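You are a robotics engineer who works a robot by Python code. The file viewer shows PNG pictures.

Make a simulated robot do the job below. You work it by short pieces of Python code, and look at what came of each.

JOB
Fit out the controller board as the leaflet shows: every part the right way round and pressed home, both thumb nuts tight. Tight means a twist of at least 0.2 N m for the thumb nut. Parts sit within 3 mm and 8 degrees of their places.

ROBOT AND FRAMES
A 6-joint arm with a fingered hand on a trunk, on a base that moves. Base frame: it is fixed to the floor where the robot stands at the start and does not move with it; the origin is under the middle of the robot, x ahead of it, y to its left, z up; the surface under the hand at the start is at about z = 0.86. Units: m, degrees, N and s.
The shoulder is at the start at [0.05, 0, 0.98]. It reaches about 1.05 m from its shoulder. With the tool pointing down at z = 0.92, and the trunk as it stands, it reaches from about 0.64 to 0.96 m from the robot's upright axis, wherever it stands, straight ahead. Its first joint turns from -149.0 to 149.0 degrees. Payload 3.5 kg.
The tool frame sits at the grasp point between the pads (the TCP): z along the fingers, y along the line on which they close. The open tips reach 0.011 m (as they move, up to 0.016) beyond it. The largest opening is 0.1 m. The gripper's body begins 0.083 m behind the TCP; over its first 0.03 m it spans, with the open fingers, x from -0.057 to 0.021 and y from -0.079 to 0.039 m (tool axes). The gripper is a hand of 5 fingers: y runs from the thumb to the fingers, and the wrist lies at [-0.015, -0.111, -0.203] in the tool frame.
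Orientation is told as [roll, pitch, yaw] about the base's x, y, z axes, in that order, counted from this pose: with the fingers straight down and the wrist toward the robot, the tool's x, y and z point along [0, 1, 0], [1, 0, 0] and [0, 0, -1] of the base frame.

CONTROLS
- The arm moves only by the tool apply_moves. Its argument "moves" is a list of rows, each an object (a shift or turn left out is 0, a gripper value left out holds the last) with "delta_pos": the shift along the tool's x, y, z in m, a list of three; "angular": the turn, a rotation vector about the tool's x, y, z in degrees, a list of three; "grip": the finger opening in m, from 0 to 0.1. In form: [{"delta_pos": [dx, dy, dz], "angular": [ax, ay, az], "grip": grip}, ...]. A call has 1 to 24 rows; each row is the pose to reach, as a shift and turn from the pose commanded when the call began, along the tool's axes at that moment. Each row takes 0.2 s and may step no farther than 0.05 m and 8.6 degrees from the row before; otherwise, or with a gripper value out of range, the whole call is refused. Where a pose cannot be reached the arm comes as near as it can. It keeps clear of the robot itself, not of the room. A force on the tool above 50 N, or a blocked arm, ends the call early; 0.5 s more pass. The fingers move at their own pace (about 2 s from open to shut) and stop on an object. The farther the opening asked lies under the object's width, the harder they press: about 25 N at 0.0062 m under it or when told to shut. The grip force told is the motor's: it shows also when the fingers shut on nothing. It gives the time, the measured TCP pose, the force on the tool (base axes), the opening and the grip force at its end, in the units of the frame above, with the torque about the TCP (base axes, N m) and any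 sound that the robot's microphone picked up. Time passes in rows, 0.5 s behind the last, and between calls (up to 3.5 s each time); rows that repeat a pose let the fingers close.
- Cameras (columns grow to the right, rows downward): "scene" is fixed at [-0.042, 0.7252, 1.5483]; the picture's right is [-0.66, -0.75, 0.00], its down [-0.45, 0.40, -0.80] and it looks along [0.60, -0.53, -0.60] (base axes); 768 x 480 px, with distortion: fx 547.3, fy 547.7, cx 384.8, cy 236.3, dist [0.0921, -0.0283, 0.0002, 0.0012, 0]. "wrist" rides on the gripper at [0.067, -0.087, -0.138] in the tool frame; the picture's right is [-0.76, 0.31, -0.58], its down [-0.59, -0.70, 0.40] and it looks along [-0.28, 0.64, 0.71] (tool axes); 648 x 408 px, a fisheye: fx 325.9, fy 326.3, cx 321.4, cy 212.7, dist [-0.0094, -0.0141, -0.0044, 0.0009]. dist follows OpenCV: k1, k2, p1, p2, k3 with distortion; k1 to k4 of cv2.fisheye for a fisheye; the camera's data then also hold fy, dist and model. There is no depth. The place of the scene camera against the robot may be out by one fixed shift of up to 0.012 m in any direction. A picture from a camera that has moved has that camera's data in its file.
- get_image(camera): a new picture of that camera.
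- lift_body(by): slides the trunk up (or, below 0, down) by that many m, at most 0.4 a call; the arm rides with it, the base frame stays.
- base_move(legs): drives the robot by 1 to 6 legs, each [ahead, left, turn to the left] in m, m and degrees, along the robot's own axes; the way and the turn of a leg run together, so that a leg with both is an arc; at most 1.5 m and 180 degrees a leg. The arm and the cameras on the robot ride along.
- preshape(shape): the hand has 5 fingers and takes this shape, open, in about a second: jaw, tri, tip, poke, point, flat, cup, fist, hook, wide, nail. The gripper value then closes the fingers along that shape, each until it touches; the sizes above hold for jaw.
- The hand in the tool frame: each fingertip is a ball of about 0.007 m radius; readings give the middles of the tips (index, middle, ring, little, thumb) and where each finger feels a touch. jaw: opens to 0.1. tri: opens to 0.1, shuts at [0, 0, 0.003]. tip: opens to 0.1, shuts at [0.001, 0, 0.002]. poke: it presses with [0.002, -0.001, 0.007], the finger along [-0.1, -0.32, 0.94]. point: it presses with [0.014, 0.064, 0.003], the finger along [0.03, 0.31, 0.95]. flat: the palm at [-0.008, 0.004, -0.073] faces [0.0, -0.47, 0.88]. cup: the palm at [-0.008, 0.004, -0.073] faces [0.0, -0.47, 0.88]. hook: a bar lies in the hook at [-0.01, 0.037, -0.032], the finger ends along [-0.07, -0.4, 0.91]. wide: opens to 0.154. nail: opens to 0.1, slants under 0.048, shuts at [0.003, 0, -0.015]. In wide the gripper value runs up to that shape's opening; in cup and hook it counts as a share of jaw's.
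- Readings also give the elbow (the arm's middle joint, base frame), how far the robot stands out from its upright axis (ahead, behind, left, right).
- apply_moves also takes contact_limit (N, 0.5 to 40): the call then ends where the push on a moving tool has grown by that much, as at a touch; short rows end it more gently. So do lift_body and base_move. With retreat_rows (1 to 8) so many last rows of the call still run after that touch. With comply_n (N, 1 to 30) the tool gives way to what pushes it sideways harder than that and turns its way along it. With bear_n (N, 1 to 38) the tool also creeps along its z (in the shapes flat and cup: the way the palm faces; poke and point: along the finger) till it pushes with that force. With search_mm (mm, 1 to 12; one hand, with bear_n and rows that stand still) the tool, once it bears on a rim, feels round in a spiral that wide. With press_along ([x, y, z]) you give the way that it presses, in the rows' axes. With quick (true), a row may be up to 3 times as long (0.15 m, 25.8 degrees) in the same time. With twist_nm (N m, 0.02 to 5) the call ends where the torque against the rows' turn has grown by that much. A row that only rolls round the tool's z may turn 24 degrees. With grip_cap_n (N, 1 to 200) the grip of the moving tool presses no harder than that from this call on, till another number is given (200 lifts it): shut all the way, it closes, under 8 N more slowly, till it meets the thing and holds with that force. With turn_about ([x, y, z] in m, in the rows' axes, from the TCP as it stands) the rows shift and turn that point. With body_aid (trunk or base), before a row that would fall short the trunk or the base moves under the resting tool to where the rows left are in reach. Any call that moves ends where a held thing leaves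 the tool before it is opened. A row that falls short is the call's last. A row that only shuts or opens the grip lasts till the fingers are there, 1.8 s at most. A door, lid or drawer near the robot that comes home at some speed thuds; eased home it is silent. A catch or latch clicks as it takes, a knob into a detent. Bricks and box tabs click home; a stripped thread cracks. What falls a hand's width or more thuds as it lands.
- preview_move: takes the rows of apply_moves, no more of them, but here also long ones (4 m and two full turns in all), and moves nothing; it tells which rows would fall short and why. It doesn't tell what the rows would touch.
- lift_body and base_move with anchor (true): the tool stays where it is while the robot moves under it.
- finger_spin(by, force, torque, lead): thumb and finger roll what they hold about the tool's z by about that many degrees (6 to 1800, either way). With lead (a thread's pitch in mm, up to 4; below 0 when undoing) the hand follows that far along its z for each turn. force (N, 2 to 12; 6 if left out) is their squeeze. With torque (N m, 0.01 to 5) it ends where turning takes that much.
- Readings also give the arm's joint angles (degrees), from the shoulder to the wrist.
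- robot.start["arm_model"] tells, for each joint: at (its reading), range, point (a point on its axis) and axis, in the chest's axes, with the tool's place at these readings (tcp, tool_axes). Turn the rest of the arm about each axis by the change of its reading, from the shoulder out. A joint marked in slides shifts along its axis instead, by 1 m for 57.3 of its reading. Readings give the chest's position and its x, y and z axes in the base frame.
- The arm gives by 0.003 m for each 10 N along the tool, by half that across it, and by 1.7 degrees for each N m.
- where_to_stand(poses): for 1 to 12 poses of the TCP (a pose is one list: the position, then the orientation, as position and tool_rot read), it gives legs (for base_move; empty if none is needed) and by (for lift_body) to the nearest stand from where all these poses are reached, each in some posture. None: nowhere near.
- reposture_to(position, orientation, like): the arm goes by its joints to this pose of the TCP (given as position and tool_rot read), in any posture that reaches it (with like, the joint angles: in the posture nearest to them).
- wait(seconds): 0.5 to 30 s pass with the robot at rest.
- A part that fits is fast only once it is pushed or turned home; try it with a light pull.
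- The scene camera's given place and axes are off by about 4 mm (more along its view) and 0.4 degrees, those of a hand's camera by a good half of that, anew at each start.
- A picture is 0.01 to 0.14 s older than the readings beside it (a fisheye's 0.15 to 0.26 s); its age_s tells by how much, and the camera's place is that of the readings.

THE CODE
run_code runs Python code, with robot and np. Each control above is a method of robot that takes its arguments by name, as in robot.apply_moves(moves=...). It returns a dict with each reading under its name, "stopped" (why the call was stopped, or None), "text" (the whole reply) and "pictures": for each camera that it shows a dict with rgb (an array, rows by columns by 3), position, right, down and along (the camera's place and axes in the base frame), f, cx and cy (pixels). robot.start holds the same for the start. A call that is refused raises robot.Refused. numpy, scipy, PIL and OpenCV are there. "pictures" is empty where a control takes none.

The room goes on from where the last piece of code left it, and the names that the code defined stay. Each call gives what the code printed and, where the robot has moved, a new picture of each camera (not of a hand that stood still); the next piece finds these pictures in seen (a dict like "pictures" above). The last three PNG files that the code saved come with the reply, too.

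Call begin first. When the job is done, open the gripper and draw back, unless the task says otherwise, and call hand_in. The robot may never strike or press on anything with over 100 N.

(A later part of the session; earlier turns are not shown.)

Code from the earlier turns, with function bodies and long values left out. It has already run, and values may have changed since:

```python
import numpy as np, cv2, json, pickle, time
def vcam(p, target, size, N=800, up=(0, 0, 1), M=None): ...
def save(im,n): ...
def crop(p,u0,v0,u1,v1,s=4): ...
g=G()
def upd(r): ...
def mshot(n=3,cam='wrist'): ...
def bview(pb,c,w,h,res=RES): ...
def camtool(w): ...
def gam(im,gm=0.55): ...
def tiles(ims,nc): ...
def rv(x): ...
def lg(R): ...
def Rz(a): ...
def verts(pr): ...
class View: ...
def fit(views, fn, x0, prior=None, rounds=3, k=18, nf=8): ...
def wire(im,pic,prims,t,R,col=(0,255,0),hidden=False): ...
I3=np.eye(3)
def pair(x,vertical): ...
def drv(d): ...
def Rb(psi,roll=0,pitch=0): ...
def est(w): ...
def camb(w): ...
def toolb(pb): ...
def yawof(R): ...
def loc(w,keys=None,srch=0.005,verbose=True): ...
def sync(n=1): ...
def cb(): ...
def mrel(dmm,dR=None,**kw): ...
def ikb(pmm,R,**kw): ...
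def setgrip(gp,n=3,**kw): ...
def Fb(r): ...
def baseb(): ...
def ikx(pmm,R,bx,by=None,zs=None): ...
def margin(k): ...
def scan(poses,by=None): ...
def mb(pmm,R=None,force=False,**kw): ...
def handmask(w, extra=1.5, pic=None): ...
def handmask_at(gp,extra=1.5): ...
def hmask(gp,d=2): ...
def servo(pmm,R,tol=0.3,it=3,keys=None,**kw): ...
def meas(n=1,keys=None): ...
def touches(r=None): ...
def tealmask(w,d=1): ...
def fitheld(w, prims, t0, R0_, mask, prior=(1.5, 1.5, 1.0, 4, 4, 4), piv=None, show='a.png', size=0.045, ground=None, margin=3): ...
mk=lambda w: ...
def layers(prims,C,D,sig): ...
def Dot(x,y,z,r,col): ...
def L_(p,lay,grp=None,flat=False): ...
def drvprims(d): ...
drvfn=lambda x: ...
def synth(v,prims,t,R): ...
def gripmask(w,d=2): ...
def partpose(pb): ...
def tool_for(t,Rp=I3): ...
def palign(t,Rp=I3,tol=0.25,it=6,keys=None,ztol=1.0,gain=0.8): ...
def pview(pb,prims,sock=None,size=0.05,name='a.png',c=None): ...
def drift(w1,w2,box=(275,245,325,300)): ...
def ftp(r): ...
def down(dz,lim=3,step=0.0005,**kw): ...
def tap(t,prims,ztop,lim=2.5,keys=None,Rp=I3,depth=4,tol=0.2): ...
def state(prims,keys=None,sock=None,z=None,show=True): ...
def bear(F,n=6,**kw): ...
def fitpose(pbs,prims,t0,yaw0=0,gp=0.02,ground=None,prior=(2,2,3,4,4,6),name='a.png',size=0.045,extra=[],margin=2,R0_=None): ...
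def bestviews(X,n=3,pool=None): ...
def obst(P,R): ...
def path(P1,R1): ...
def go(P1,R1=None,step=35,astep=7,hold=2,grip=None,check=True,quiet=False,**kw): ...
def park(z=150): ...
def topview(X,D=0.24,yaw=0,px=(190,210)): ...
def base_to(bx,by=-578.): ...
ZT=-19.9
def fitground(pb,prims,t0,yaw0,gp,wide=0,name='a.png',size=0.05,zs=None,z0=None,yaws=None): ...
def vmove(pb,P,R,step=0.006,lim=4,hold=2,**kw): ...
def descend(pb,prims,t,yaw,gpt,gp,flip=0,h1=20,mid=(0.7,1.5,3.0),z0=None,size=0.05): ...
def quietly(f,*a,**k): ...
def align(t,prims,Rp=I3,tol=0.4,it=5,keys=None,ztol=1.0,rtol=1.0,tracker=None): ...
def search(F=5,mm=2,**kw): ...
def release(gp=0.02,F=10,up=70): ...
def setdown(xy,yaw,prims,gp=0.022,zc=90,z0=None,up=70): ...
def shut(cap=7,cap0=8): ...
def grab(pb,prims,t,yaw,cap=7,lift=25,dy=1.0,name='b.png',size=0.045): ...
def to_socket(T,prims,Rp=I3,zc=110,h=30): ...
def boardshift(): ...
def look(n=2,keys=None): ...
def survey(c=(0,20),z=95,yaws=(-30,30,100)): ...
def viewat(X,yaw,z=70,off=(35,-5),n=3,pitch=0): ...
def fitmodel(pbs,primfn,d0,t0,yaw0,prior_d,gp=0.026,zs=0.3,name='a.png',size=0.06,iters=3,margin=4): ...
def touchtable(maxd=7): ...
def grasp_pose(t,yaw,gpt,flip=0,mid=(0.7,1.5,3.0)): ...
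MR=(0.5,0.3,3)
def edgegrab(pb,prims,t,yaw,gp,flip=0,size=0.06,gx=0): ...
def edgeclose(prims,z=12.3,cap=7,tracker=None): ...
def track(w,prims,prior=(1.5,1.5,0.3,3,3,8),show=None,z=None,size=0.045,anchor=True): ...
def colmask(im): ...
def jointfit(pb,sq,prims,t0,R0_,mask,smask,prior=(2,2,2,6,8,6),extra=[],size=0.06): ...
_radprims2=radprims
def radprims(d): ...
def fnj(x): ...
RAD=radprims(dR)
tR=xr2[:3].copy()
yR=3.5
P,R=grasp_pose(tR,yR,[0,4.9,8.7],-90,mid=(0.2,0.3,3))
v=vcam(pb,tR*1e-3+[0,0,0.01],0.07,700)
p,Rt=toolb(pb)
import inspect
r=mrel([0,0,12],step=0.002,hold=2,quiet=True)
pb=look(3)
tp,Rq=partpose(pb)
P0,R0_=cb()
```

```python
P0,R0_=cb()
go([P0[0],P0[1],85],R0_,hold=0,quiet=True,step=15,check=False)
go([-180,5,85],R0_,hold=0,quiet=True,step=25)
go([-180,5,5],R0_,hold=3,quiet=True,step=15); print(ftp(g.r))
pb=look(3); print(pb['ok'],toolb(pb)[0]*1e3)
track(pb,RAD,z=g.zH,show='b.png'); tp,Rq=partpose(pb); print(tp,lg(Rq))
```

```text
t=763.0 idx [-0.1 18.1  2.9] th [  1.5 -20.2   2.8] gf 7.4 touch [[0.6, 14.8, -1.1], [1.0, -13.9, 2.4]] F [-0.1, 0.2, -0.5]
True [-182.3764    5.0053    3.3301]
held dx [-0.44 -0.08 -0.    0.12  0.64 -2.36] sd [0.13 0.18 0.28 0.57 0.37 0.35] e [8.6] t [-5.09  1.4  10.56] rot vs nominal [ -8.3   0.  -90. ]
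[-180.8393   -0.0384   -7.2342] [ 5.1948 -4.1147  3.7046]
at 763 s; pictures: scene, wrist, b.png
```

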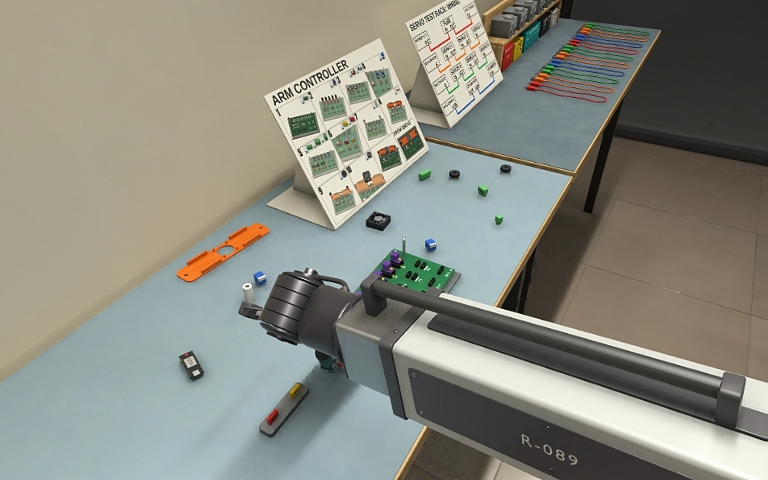

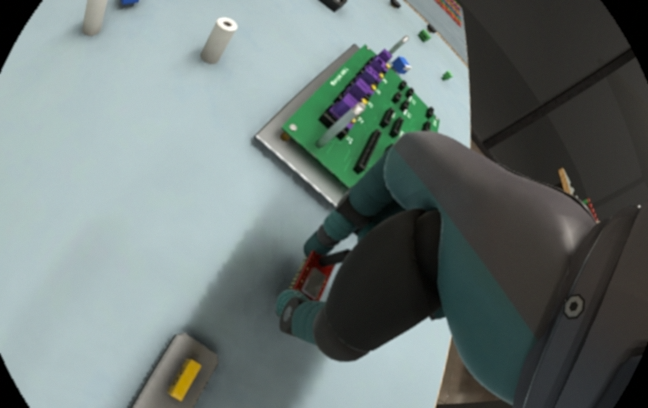

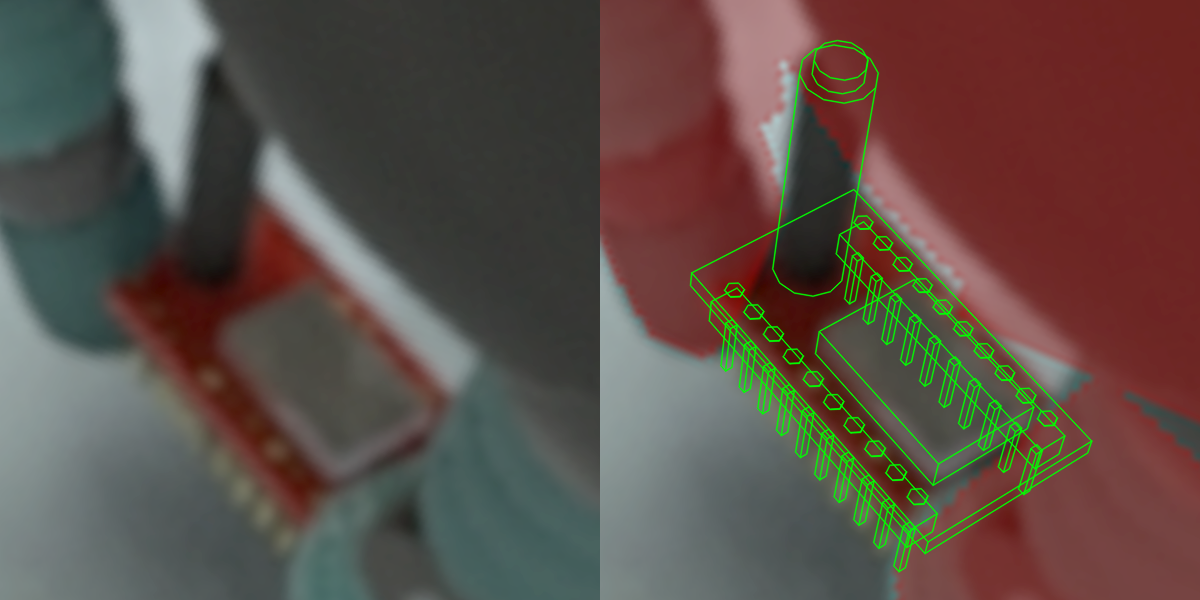

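```python
tp,Rq=partpose(pb)
dr=lg(Rz(3.7)@Rq.T)*0.7; print(dr)
P,R=tool_for([-180,0,ZT+4],rv(dr)@Rq); r=vmove(pb,P,R,step=0.004); print(r['stopped'])
pb=look(2); print(pb['ok'],toolb(pb)[0]*1e3,partpose(pb)[0])
r=down(8,lim=2,step=0.0005)
pb=look(3); print(pb['ok'],toolb(pb)[0]*1e3,partpose(pb)[0])
track(pb,RAD,z=g.zH,show='b.png'); tp,Rq=partpose(pb); print(tp,lg(Rq))
```

```text
[-3.7268  2.7609 -0.0061]
None
False [-180.9528    6.0903   -4.6217] [-179.9804    0.3867  -14.9139]
stopped: stopped in row 10: the force on the tool changed by as much as was asked; the commanded po
t=766.7 idx [ 0.8 18.4  3.2] th [  1.5 -20.2   2.8] gf 7.1 touch [[1.0, 15.0, -1.6], [1.1, -13.5, 1.7]] F [0.2, 1.1, 0.6] Fb [-1.   0.5  0.6] []
False [-179.5611    6.1079   -7.8193] [-178.5901    0.4121  -18.1159]
held dx [ 0.25  0.03 -0.01 -0.24  0.4  -0.86] sd [0.14 0.19 0.29 0.77 0.45 0.47] e [7.5] t [-4.76  1.51 10.53] rot vs nominal [ -8.8   0.2 -90.8]
[-178.4977    0.744   -18.1143] [ 2.2105 -1.2194  4.2434]
at 767 s; pictures: scene, wrist, b.png
```

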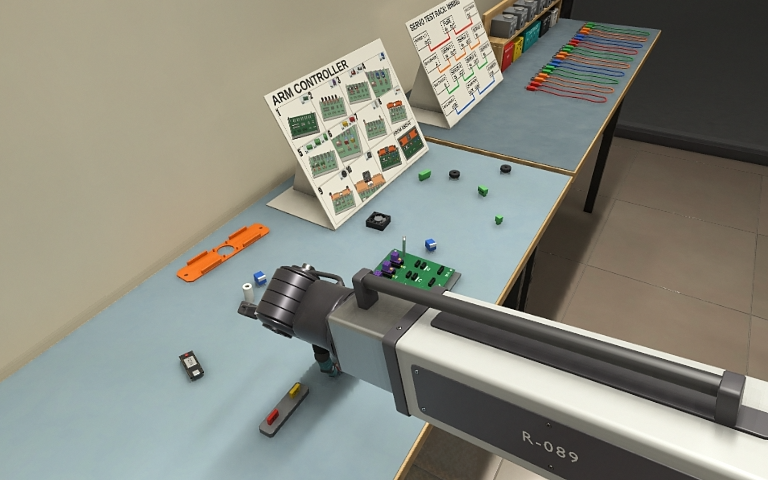

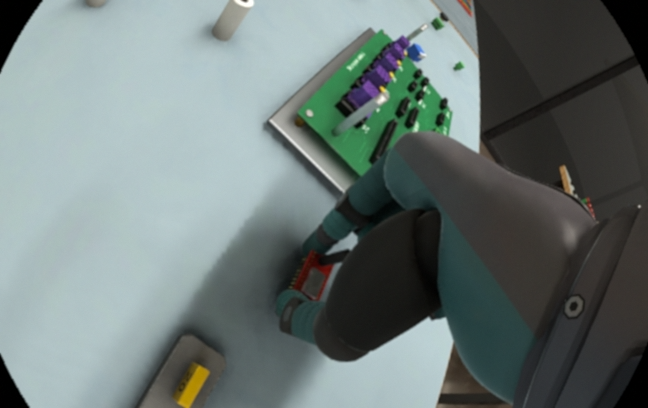

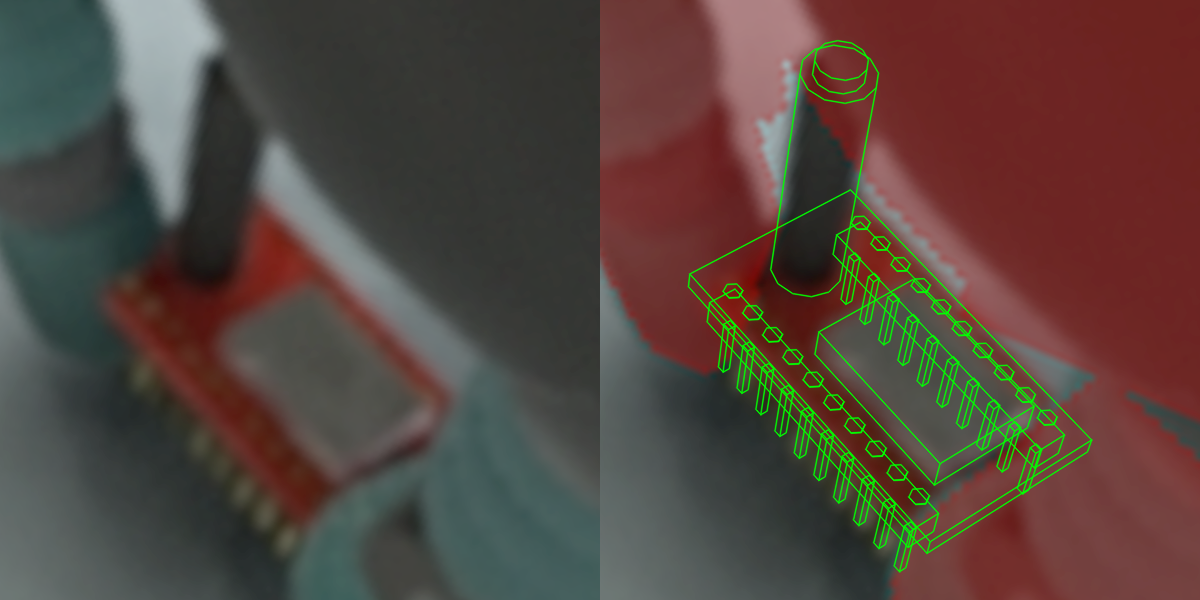

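```python
r=bear(2,5); print(cb()[0])
r=mrel([0,0,0.5],quiet=True,hold=1)
r=setgrip(0.042,4); print(ftp(r))
r=mrel([0,0,25],step=0.005,contact_limit=4,quiet=True); print(r['stopped'])
pb=look(3); print(pb['ok'],toolb(pb)[0]*1e3)
t,yaw=fitground(pb,RAD,[-178.5,0.7],4,0.042,wide=4,size=0.06)
```

```text
bear 2 t=767.8 idx [ 0.8 18.4  3.2] th [  1.5 -20.2   2.8] gf 7.4 touch [[1.3, 16.3, 1.3], [1.5, -13.8, 1.9]] F [0.6, -0.5, 1.3] mean [0.17, -0.55, 1.72] | []
[-181.2602    5.9661   -7.8965]
t=770.8 idx [ 0.5 30.8  3.4] th [  0.3 -28.6   2.3] gf 0.1 touch [[1.7, 36.6, 9.9], None] F [0.5, -1.2, 2.5]
None
True [-182.7292    6.1948   16.8232]
ground pose [-185.33    4.3   -20.06] yaw 4.0 sd [0.09 0.08 0.14 0.27] [6.7] board
at 773 s; pictures: scene, wrist, a.png
```

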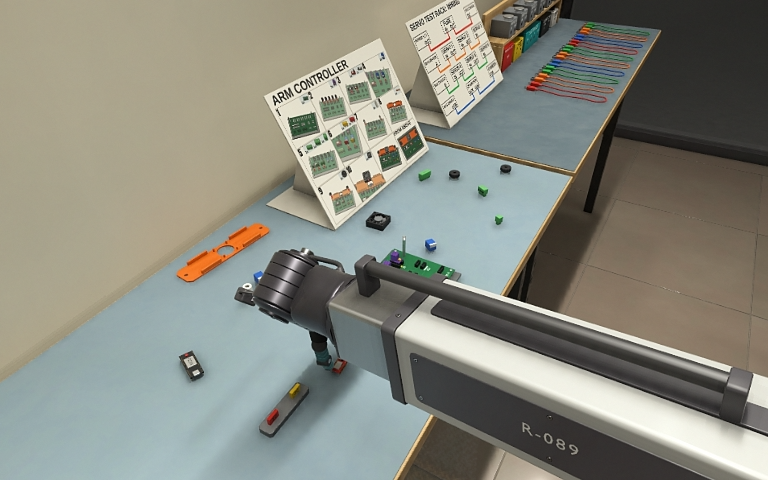

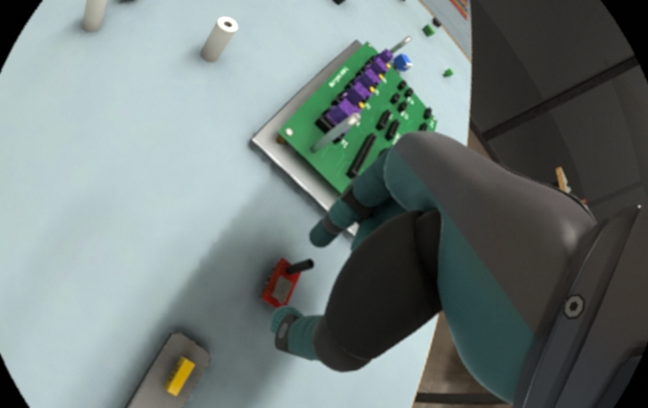

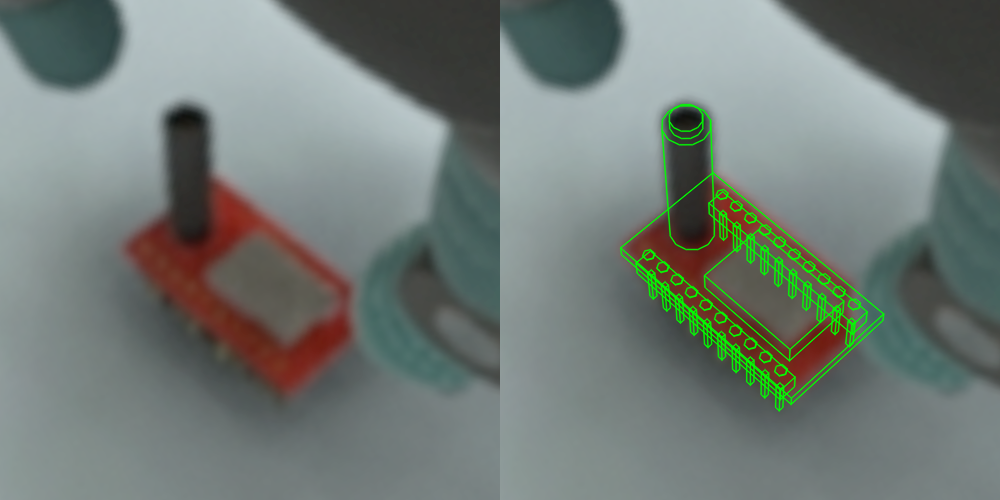

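```python
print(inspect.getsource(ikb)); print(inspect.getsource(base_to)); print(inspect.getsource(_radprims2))
for p in RAD:
    if p.get('grp') not in ('pin','pad'):
        v=verts(p)*1e3; print(p.get('grp'),v.min(0).round(1),v.max(0).round(1))
v=np.vstack([verts(p) for p in RAD if p.get('grp')=='pin'])*1e3; print('pins',v.min(0),v.max(0))
for yaw_ in (4,184): print(yaw_,ikb([-185,4,-8],Rb(yaw_,pitch=1)),ikb([-2,-4,15],Rb(yaw_-4,pitch=1)))
```

```text
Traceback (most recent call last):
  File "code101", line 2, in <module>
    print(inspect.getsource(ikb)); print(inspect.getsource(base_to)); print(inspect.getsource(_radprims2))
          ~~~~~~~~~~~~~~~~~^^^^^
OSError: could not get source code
at 773 s; pictures: none, as the robot has not moved
```

```python
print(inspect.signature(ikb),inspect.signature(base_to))
for p in RAD:
    if p.get('grp') not in ('pin','pad'):
        v=verts(p)*1e3; print(p.get('grp'),v.min(0).round(1),v.max(0).round(1))
v=np.vstack([verts(p) for p in RAD if p.get('grp')=='pin'])*1e3; print('pins',v.min(0),v.max(0))
for yaw_ in (4,184): print(yaw_,ikb([-185,4,-8],Rb(yaw_,pitch=1)),ikb([-2,-4,15],Rb(yaw_-4,pitch=1)))
print(RAD[0]); print([ (k,getattr(g,k)) for k in vars(g) if k in('pitch','rollsd','roll0','zH')])
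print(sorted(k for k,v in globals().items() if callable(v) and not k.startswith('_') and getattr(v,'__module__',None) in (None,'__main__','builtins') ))
```

```text
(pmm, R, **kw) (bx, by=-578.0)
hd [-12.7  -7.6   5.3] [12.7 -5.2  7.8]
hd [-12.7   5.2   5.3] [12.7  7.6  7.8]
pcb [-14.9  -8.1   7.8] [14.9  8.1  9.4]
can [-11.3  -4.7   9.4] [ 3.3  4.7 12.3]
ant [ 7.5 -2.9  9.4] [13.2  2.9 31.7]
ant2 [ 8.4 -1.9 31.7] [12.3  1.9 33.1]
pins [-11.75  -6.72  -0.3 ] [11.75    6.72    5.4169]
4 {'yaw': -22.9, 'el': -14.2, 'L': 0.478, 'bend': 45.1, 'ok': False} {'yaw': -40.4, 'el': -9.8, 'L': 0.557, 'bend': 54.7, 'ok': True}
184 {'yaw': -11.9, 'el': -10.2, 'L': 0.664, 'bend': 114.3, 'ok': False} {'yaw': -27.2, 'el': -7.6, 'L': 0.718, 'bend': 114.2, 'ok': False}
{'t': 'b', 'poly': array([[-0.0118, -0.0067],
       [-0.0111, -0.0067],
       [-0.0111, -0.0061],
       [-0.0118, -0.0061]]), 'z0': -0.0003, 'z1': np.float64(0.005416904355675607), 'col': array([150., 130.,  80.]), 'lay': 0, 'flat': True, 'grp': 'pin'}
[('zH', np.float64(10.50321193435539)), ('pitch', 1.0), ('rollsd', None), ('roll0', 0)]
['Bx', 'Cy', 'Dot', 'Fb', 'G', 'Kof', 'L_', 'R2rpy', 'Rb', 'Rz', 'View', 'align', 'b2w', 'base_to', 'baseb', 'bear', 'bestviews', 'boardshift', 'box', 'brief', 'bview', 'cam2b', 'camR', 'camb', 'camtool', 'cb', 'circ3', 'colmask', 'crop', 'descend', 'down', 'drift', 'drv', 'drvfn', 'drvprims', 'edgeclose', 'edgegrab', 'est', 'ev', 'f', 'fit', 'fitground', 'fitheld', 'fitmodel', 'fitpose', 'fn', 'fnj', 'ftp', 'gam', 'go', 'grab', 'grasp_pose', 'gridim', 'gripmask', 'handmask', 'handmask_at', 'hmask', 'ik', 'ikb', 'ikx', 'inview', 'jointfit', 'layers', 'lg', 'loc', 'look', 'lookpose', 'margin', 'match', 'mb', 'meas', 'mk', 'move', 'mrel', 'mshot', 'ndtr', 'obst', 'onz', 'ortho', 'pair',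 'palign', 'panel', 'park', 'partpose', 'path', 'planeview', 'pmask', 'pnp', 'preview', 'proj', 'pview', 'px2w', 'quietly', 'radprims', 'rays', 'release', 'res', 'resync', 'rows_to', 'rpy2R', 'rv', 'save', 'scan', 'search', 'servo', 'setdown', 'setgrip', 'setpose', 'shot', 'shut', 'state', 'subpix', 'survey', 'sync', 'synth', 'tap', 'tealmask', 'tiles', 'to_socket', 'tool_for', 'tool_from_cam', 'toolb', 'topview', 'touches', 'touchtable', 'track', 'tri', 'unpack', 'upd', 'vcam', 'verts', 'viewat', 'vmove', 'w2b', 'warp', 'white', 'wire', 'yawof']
at 773 s; pictures: none, as the robot has not moved
```

```python
P0,R0_=cb(); go([P0[0],P0[1],110],R0_,hold=0,quiet=True,check=False)
go([-185,30,110],R0_,hold=0,quiet=True)
base_to(-405,-578); print(baseb())
t=np.array([-185.3,4.3,ZT]); yaw=4.0
P,R=grasp_pose(t,yaw,[0,0,11.5],0,mid=MR); print(ikb(P,R))
go(P+[0,0,110],R,hold=0,quiet=True,grip=0.026); go(P+[0,0,45],R,hold=2,quiet=True)
pb=look(3); print(pb['ok'],toolb(pb)[0]*1e3,cb()[0])
t,yaw=fitground(pb,RAD,t,yaw,0.026,wide=6,size=0.06)
```

```text
base [-405. -578.] [-0.1853, 0.4298, 19.1] tool [-246.2   31.8  109.8]
[-404.8208 -578.3944]
{'yaw': -29.5, 'el': -13.2, 'L': 0.504, 'bend': 48.6, 'ok': True}
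True [-185.3776    3.6473   39.1619] [-185.819     4.0765   39.6646]
ground pose [-184.84    4.12  -20.  ] yaw 4.4 sd [0.06 0.08 0.15 0.18] [6.9] board
at 780 s; pictures: scene, wrist, a.png
```

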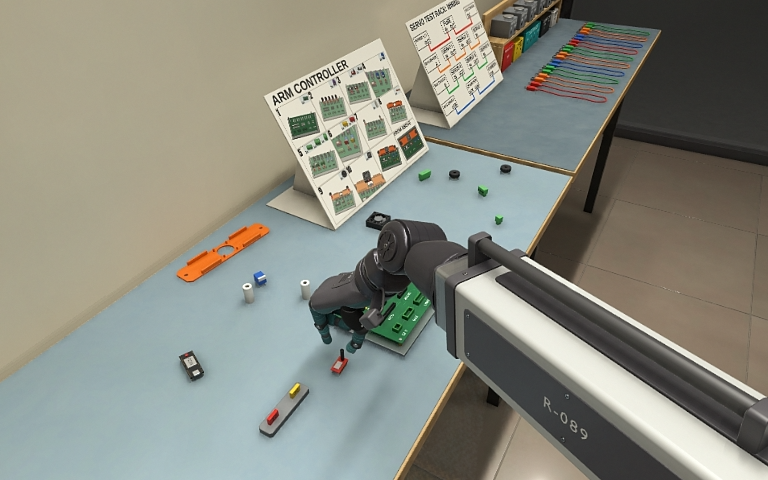

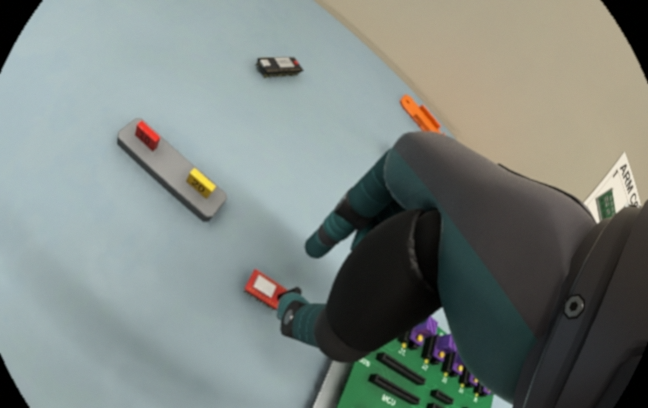

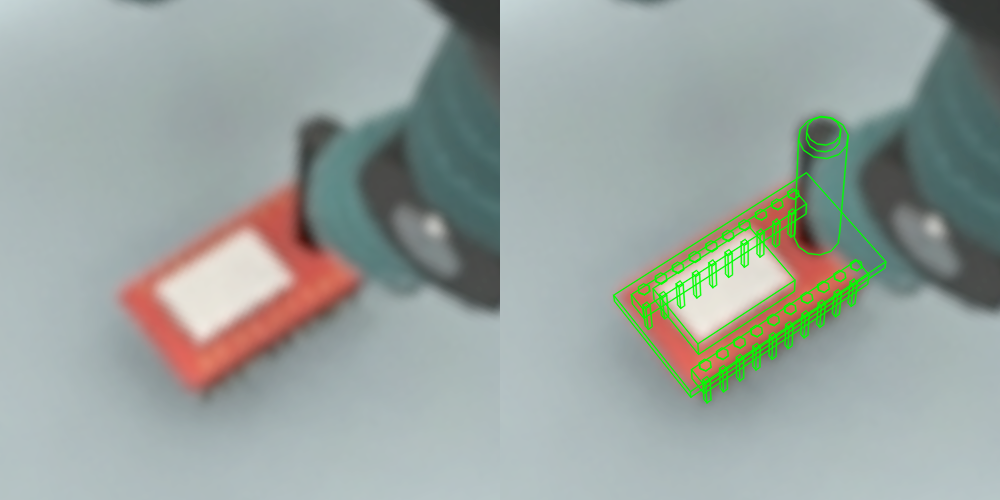

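```python
print(g.r['text'])
print(pb['ft'])
```

```text
time_s: 780.2
position: [0.4327, 0.4074, 0.9194]
tool_rot: [0.1, 0.8, 22.9]
wrist_force: [-0.3, 0.1, -0.5]
mean force: [-0.12, -0.33, -0.57]
ft_torque: [0.01, 0.01, -0.01]
width: 0.0257
grasp_force: 0.1
shape: tip
fingertips: [[-0.0005, 0.0209, 0.0044], [-0.0092, -0.0121, -0.032], [-0.0237, -0.016, -0.0411], [-0.0324, -0.0153, -0.049], [0.0003, -0.021, 0.002]]
joint angles: [29.6, 81.7, 0.0, 0.8, 24.3, -53.1, -43.5]
elbow: [0.2421, 0.3691, 1.1394]
joints allow a turn about the tool's z of: [10.0, -110.0]
trunk travel left (down, up): [-0.691, 0.019]
robot x, y, heading: [-0.1852, 0.4296, 19.1]
stands out: [0.625, 0.326, 0.31, 0.31]
chest position: [-0.1884, 0.4278, 1.1946]
chest axes: [[0.947, 0.3214, 0.0009], [-0.3214, 0.947, -0.0001], [-0.0009, -0.0002, 1.0]]
[[-0.0005  0.0209  0.0044]
 [-0.0092 -0.0121 -0.032 ]
 [-0.0237 -0.016  -0.0411]
 [-0.0324 -0.0153 -0.049 ]
 [ 0.0003 -0.021   0.002 ]]
at 780 s; pictures: none, as the robot has not moved
```

```python
pb,t,yaw=edgegrab(pb,RAD,t,yaw,0.026)
```

```text
ground pose [-184.93    4.29  -20.13] yaw 4.7 sd [0.06 0.08 0.14 0.17] [8.9] board
ground pose [-182.46    5.93  -21.86] yaw 4.6 sd [0.16 0.25 0.4  0.04] [11.5] reading
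left to go (tool axes) [-2.39  2.07  1.91] [ 0.2  0.2 -0.5] t=784.1 idx [-0.5 20.9  4.4] th [  0.3 -21.    2. ] gf 0.0 touch None F [-0.5, 0.1, -0.7]
bear 4 t=787.0 idx [-0.5 20.9  4.4] th [  0.4 -21.3   2.8] gf 0.2 touch [None, [2.9, -23.0, 12.8]] F [0.5, -0.8, 4.4] mean [0.22, -0.47, 2.7] | []
ground pose [-183.24    6.26  -22.22] yaw 4.6 sd [0.15 0.23 0.37 0.17] [11.1] reading
in tool [ 0.65  1.4  12.99] [None, None, None, None, [0.0029, -0.023, 0.0128]]
at 787 s; pictures: scene, wrist, a.png
```

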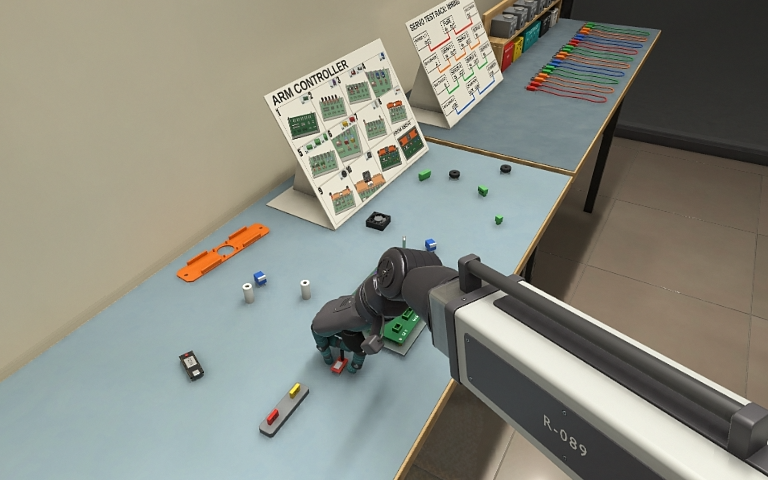

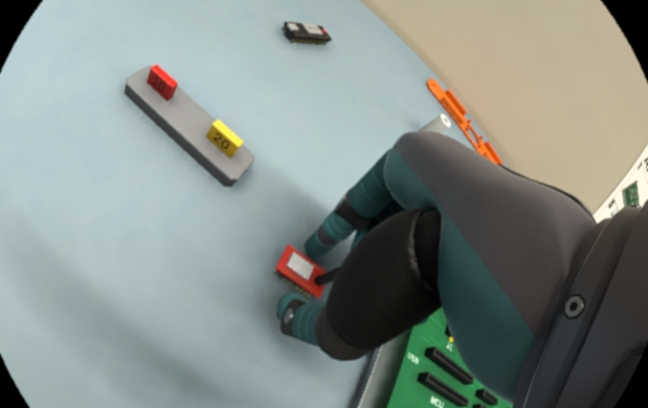

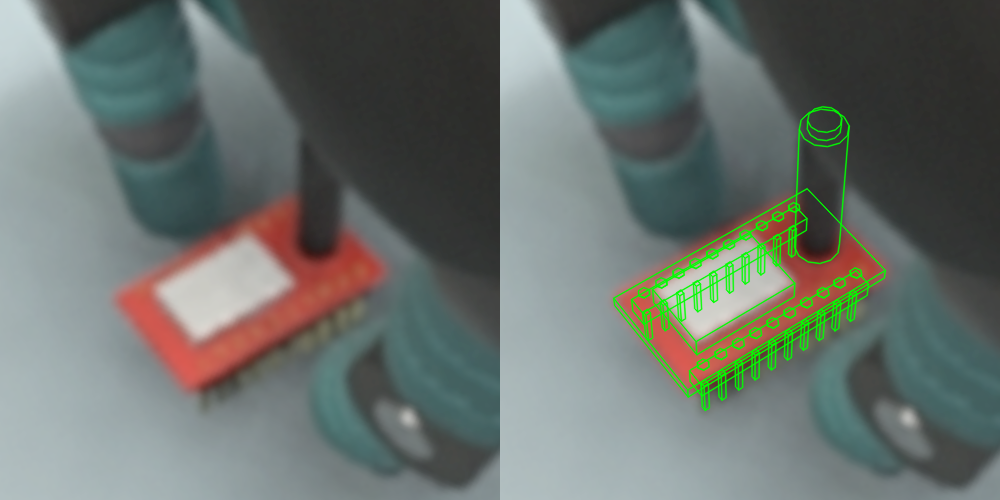

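```python
PB0=pb; tH0=g.tH.copy()
edgeclose(RAD,z=12.6)
```

```text
t=789.1 idx [ 0.3 17.4  3.9] th [ 0.  -9.3  3.6] gf 7.8 touch [[-1.2, 13.7, 3.2], [0.9, -5.2, 5.2]] F [-0.5, -0.8, 2.1]
t=790.1 idx [ 0.7 17.2  4. ] th [ 0.  -9.3  3.6] gf 7.5 touch [[1.1, 12.7, 4.1], [1.8, -4.8, 5.4]] F [0.7, 0.2, 2.2]
t=791.7 idx [-0.6 16.9  3.3] th [ 0.  -9.3  3.6] gf 7.2 touch [[-0.6, 11.5, 4.1], [0.8, -4.4, 2.8]] F [-0.6, 0.3, 0.3] None
t=793.2 idx [-0.6 16.9  3.3] th [ 0.  -9.3  3.6] gf 6.6 touch [[0.1, 12.3, 4.2], [-0.1, -3.9, 3.6]] F [-0.2, 0.5, 0.0]
held dx [ 0.22  2.32  0.48  3.    3.1  -8.9 ] sd [0.12 0.17 0.26 0.48 0.44 0.33] e [14.3] t [ 1.74  4.44 13.11] rot vs nominal [ 2.   3.1 -0.4]
at 793 s; pictures: scene, wrist, b.png
```

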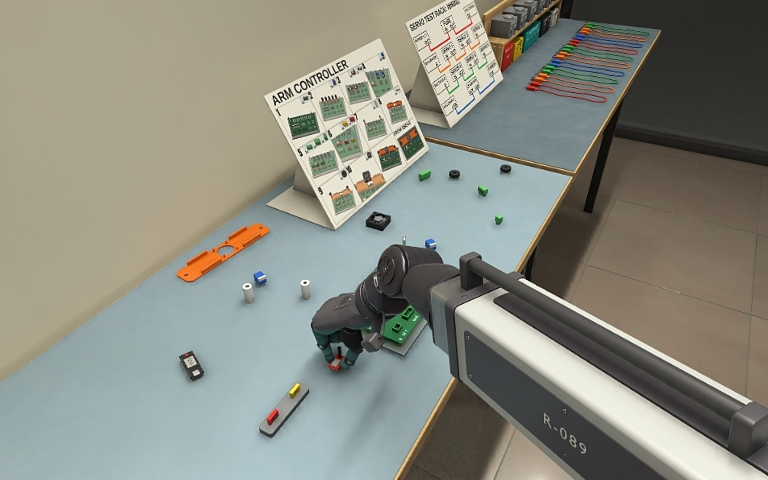

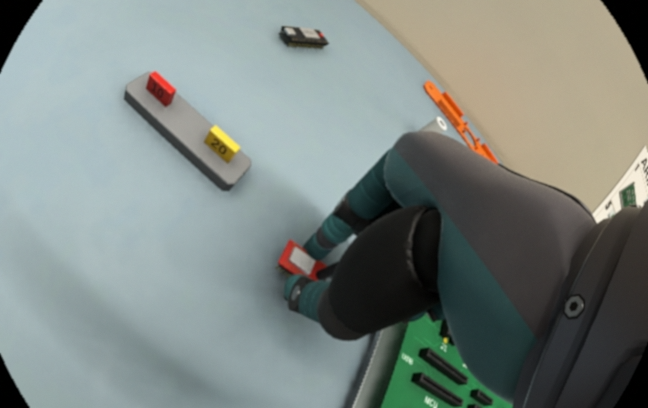

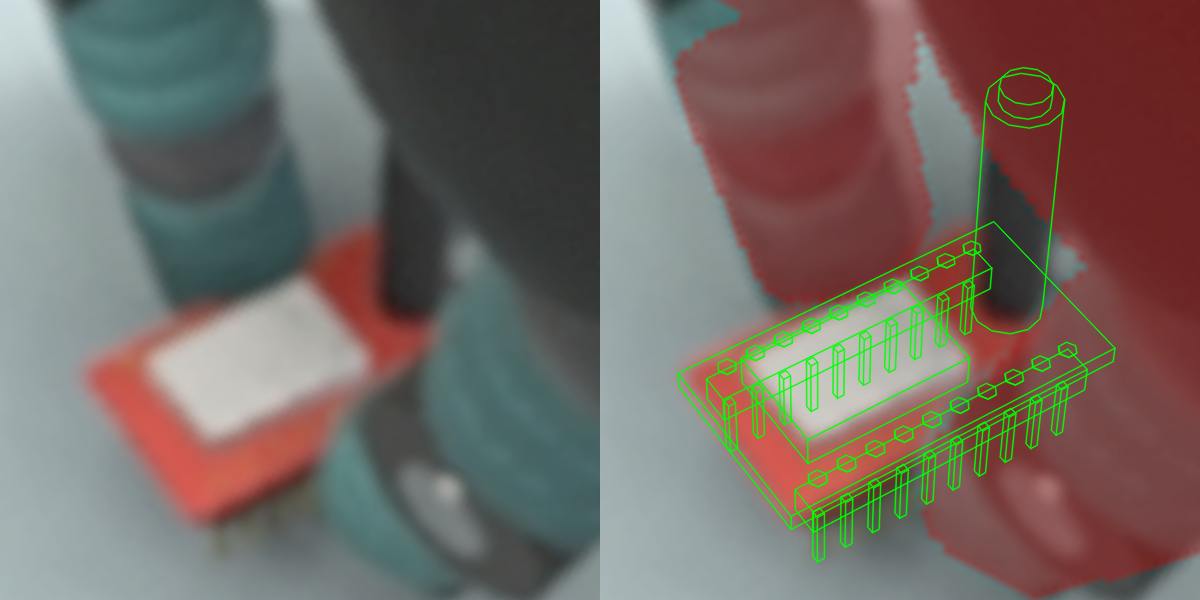

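```python
r=mrel([0,0,25],step=0.005,hold=1,quiet=True); print(ftp(r))
w=mshot(3); track(w,RAD,z=12.6,show=None); track(w,RAD,z=12.6,show=None)
TR=np.array([-2.2,-3.9,8.7])
to_socket(TR,RAD,zc=100,h=22)
print(ftp(g.r))
pb=look(3); print(pb['ok']); track(pb,RAD,z=12.6,show='b.png'); tp,Rq=partpose(pb); print(tp,lg(Rq))
```

```text
t=795.0 idx [-0.6 16.9  3.3] th [ 0.  -9.3  3.6] gf 7.1 touch [[0.0, 12.5, 3.2], [-0.4, -3.6, 3.3]] F [0.6, -0.4, -0.1]
held dx [-0.28  0.29  0.39 -1.71 -0.67 -0.62] sd [0.11 0.16 0.25 0.36 0.37 0.26] e [15.1] t [ 1.57  4.7  12.92] rot vs nominal [ 0.3  2.4 -1.1]
held dx [-0.17  0.25  0.42 -0.12 -0.18  0.1 ] sd [0.11 0.16 0.25 0.31 0.04 0.19] e [14.9] t [ 1.49  4.79 13.02] rot vs nominal [ 0.2  2.2 -1. ]
at [ -1.5 -10.2  44. ] yaw -1.0 F [0.6, -0.2, 0.3] gf 6.9
t=798.9 idx [-0.6 16.9  3.3] th [ 0.  -9.3  3.6] gf 6.9 touch [[-0.3, 12.4, 3.8], [0.7, -4.4, 3.2]] F [0.6, -0.2, 0.3]
True
held dx [ 0.01  0.03  0.11  0.47  1.37 -0.46] sd [0.12 0.17 0.26 0.43 0.45 0.32] e [13.2] t [ 1.92  4.48 12.72] rot vs nominal [ 0.6  3.6 -1.4]
[-0.8432 -4.3769 31.7282] [-0.0322  1.4323  0.4635]
at 799 s; pictures: scene, wrist, b.png
```

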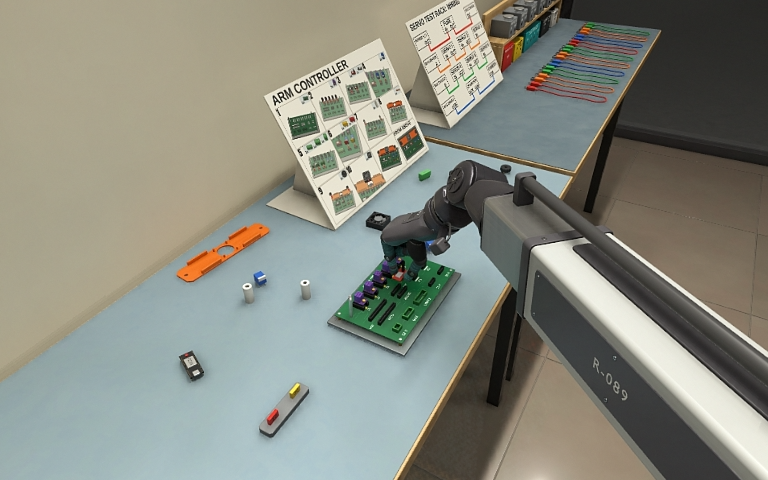

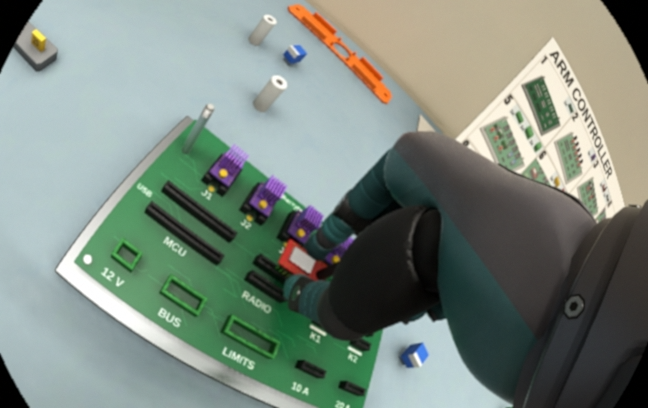

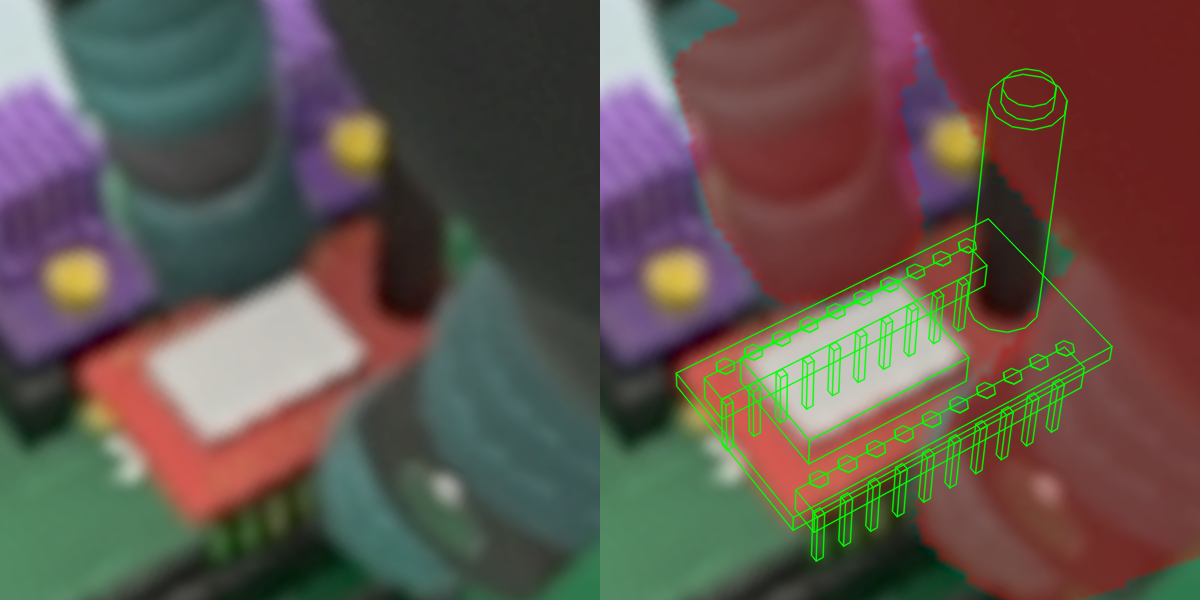

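```python
g.zH=12.6
P,R=tool_for([-2.2,-3.9,13],I3); r=vmove(pb,P,R,step=0.004); print(r['stopped'])
pb=align([-2.2,-3.9,10.6],RAD,tol=0.35,it=6)
pview(pb,RAD,None,size=0.05)
print(ftp(g.r))
```

```text
None
 part err [ 0.77  0.46 -2.05] [-0.2 -0.7 -0.3] | in hand [ 2.1  4.6 12.8] [ 0.2  4.1 -1.5]
 part err [-0.29 -0.64  0.43] [-0.3 -0.2  1.1] | in hand [ 2.   4.9 12.9] [ 0.1  3.6 -0.2]
 part err [ 0.98 -0.06  0.3 ] [-0.2  0.1  0.3] | in hand [ 2.1  4.9 12.9] [ 0.1  3.6 -0.1]
 part err [-0.19  0.26  0.21] [-0.1  0.1  0.4] | in hand [ 2.   4.9 12.9] [ 0.1  3.5 -0. ]
t=803.5 idx [-0.6 16.9  3.3] th [ 0.6 -9.6  2.5] gf 7.1 touch [[0.4, 13.2, 3.0], [0.7, -3.3, 3.0]] F [0.1, 0.2, 0.5]
at 804 s; pictures: scene, wrist, a.png
```

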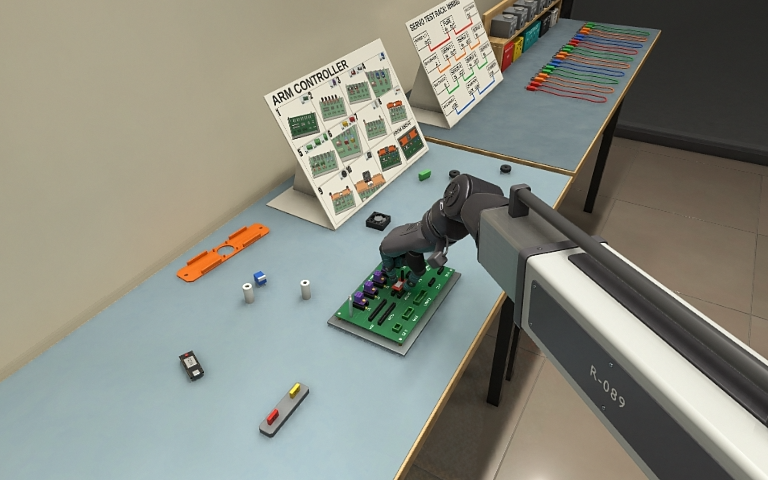

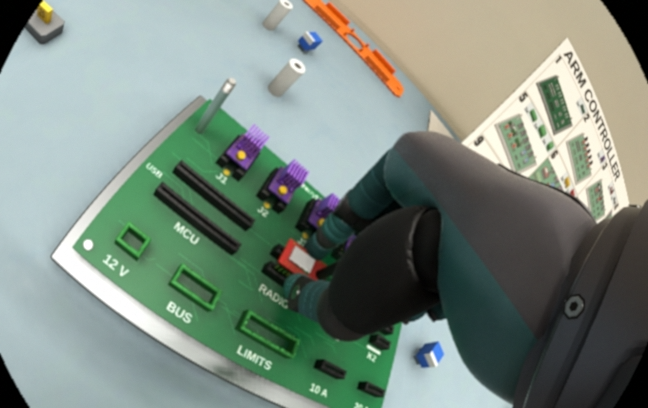

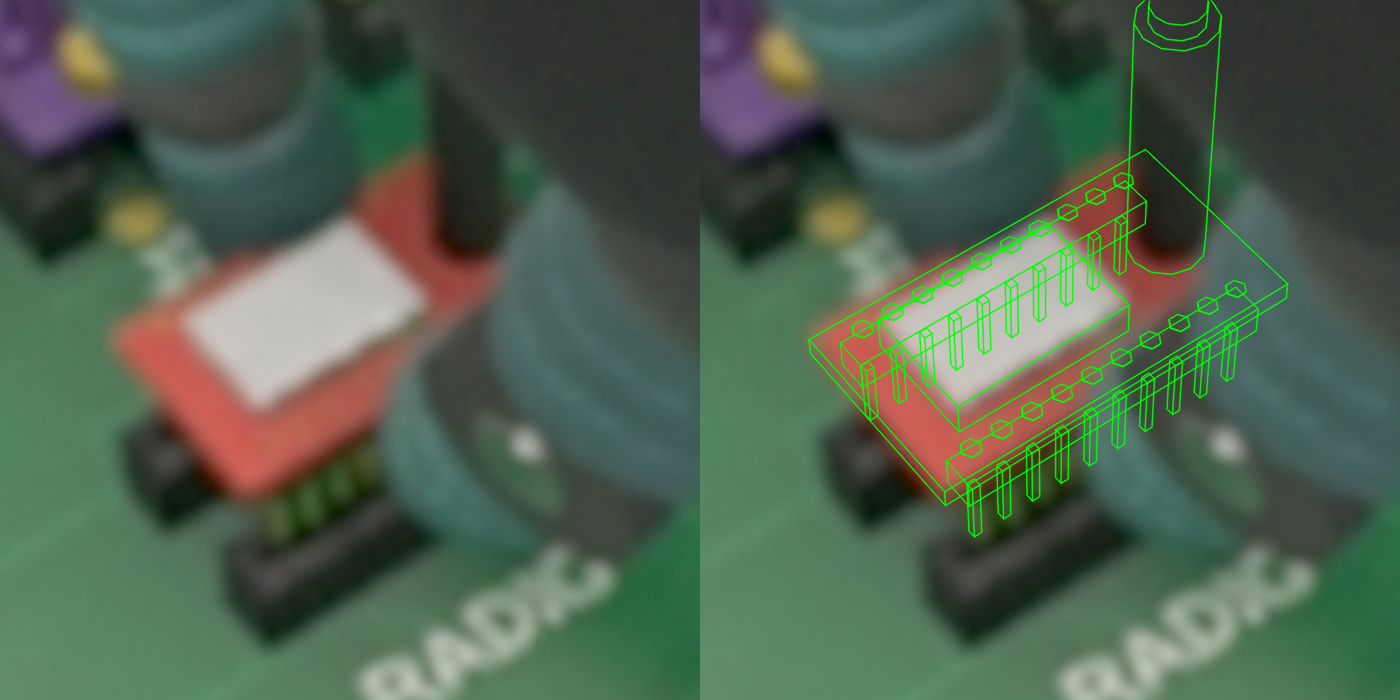

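```python
r=down(7,lim=2.5,step=0.0005)
pb=state(RAD,z=12.6)
```

```text
stopped: stopped in row 14: the force on the tool changed by as much as was asked; the commanded po
t=807.1 idx [-0.6 16.9  3.3] th [-0.6 -8.3  3.1] gf 7.3 touch [[0.4, 12.9, 1.8], [-0.1, -3.2, 1.9]] F [-0.4, -0.1, 0.0] Fb [-0.  -0.4  0. ] []
tool [-1.14 -8.58 17.99] rigid [-2.33 -3.6   5.04]
held dx [-0.07  0.27  0.45 -3.08  0.71 -0.71] sd [0.16 0.25 0.39 0.42 0.48 0.32] e [13.9] t [ 0.77  7.03 12.78] rot vs nominal [-2.9  4.2 -0.8]
refit [-1.04 -1.49  5.22] [3.2 0.6 0.5]
at 807 s; pictures: scene, wrist, a.png
```

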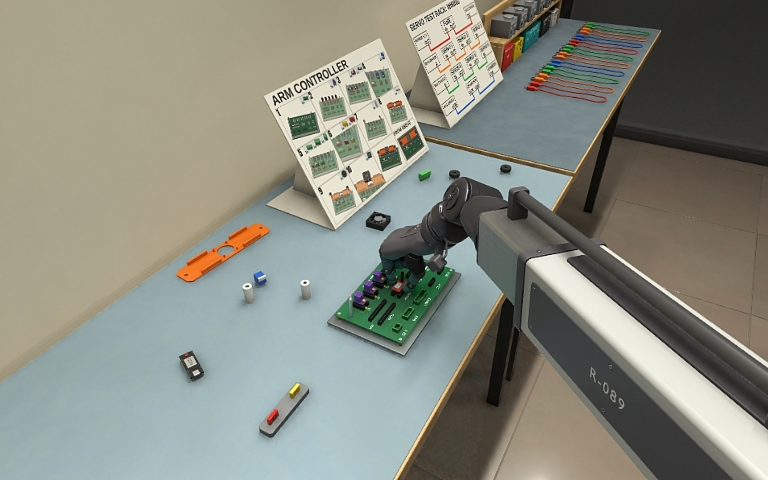

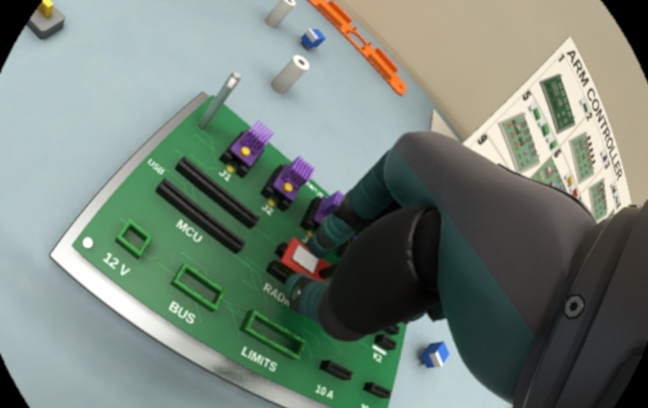

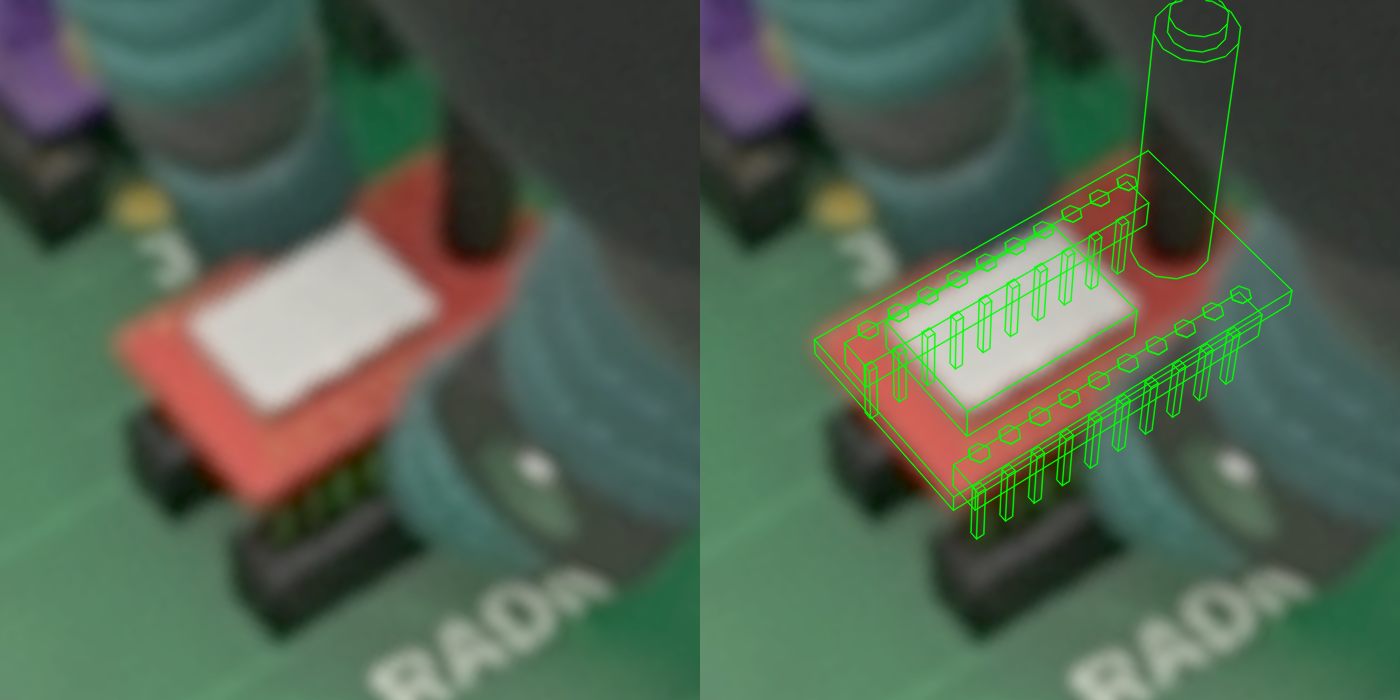

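```python
track(pb,RAD,z=9.2,show=None,prior=(1.5,1.5,0.1,5,8,8)); print(partpose(pb)[0],lg(partpose(pb)[1]))
for cap in (4,2,1):
    r=setgrip(0.0,3,grip_cap_n=cap); print(ftp(r))
pb=look(2); track(pb,RAD,z=9.2,show=None,prior=(1.5,1.5,0.1,5,8,8)); print(partpose(pb)[0],lg(partpose(pb)[1]))
r=setgrip(0.027,4); print(ftp(r))
pb=look(3); print(toolb(pb)[0]*1e3)
t,yaw=fitground(pb,RAD,[-2.4,-3.7],0,0.027,z0=8.7,size=0.05)
```

```text
held dx [ 0.18 -0.22  0.04  1.4   1.29 -0.99] sd [0.07 0.08 0.1  0.37 0.41 0.29] e [14.1] t [2.57 4.45 9.29] rot vs nominal [-1.5  5.5 -1.7]
[-3.0776 -4.0654  8.5805] [1.7367 1.886  1.3821]
t=808.2 idx [-0.6 16.9  3.3] th [-0.6 -8.3  3.1] gf 3.9 touch [[0.1, 13.8, 2.3], [-0.2, -2.9, 2.6]] F [1.5, -0.5, 0.1]
t=809.2 idx [ 0.  18.2  3.6] th [-0.2 -8.3  4. ] gf 2.2 touch [[-0.7, 13.3, 2.1], [0.2, -2.8, 2.2]] F [-0.3, 0.5, 1.2]
t=810.3 idx [ 0.  18.2  3.6] th [-0.2 -8.3  4. ] gf 1.3 touch [[0.4, 12.2, 2.5], [0.1, -3.4, 1.8]] F [-0.4, 0.2, 1.2]
held dx [-0.17  0.17  0.04  0.27  0.24  0.43] sd [0.07 0.08 0.1  0.37 0.41 0.29] e [12.7] t [2.44 4.55 9.25] rot vs nominal [-1.3  5.8 -1.3]
[-2.9207 -4.145   8.6943] [1.4873 2.1465 0.9168]
t=812.0 idx [ 0.6 20.4  4. ] th [  0.8 -20.8   2.7] gf 0.1 touch None F [0.9, 0.7, -0.6]
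[-1.1353 -8.6143 17.7323]
ground pose [ 0.14 -4.1   8.45] yaw -7.0 sd [0.09 0.11 0.14 0.24] [11.9] board
at 812 s; pictures: scene, wrist, a.png
```

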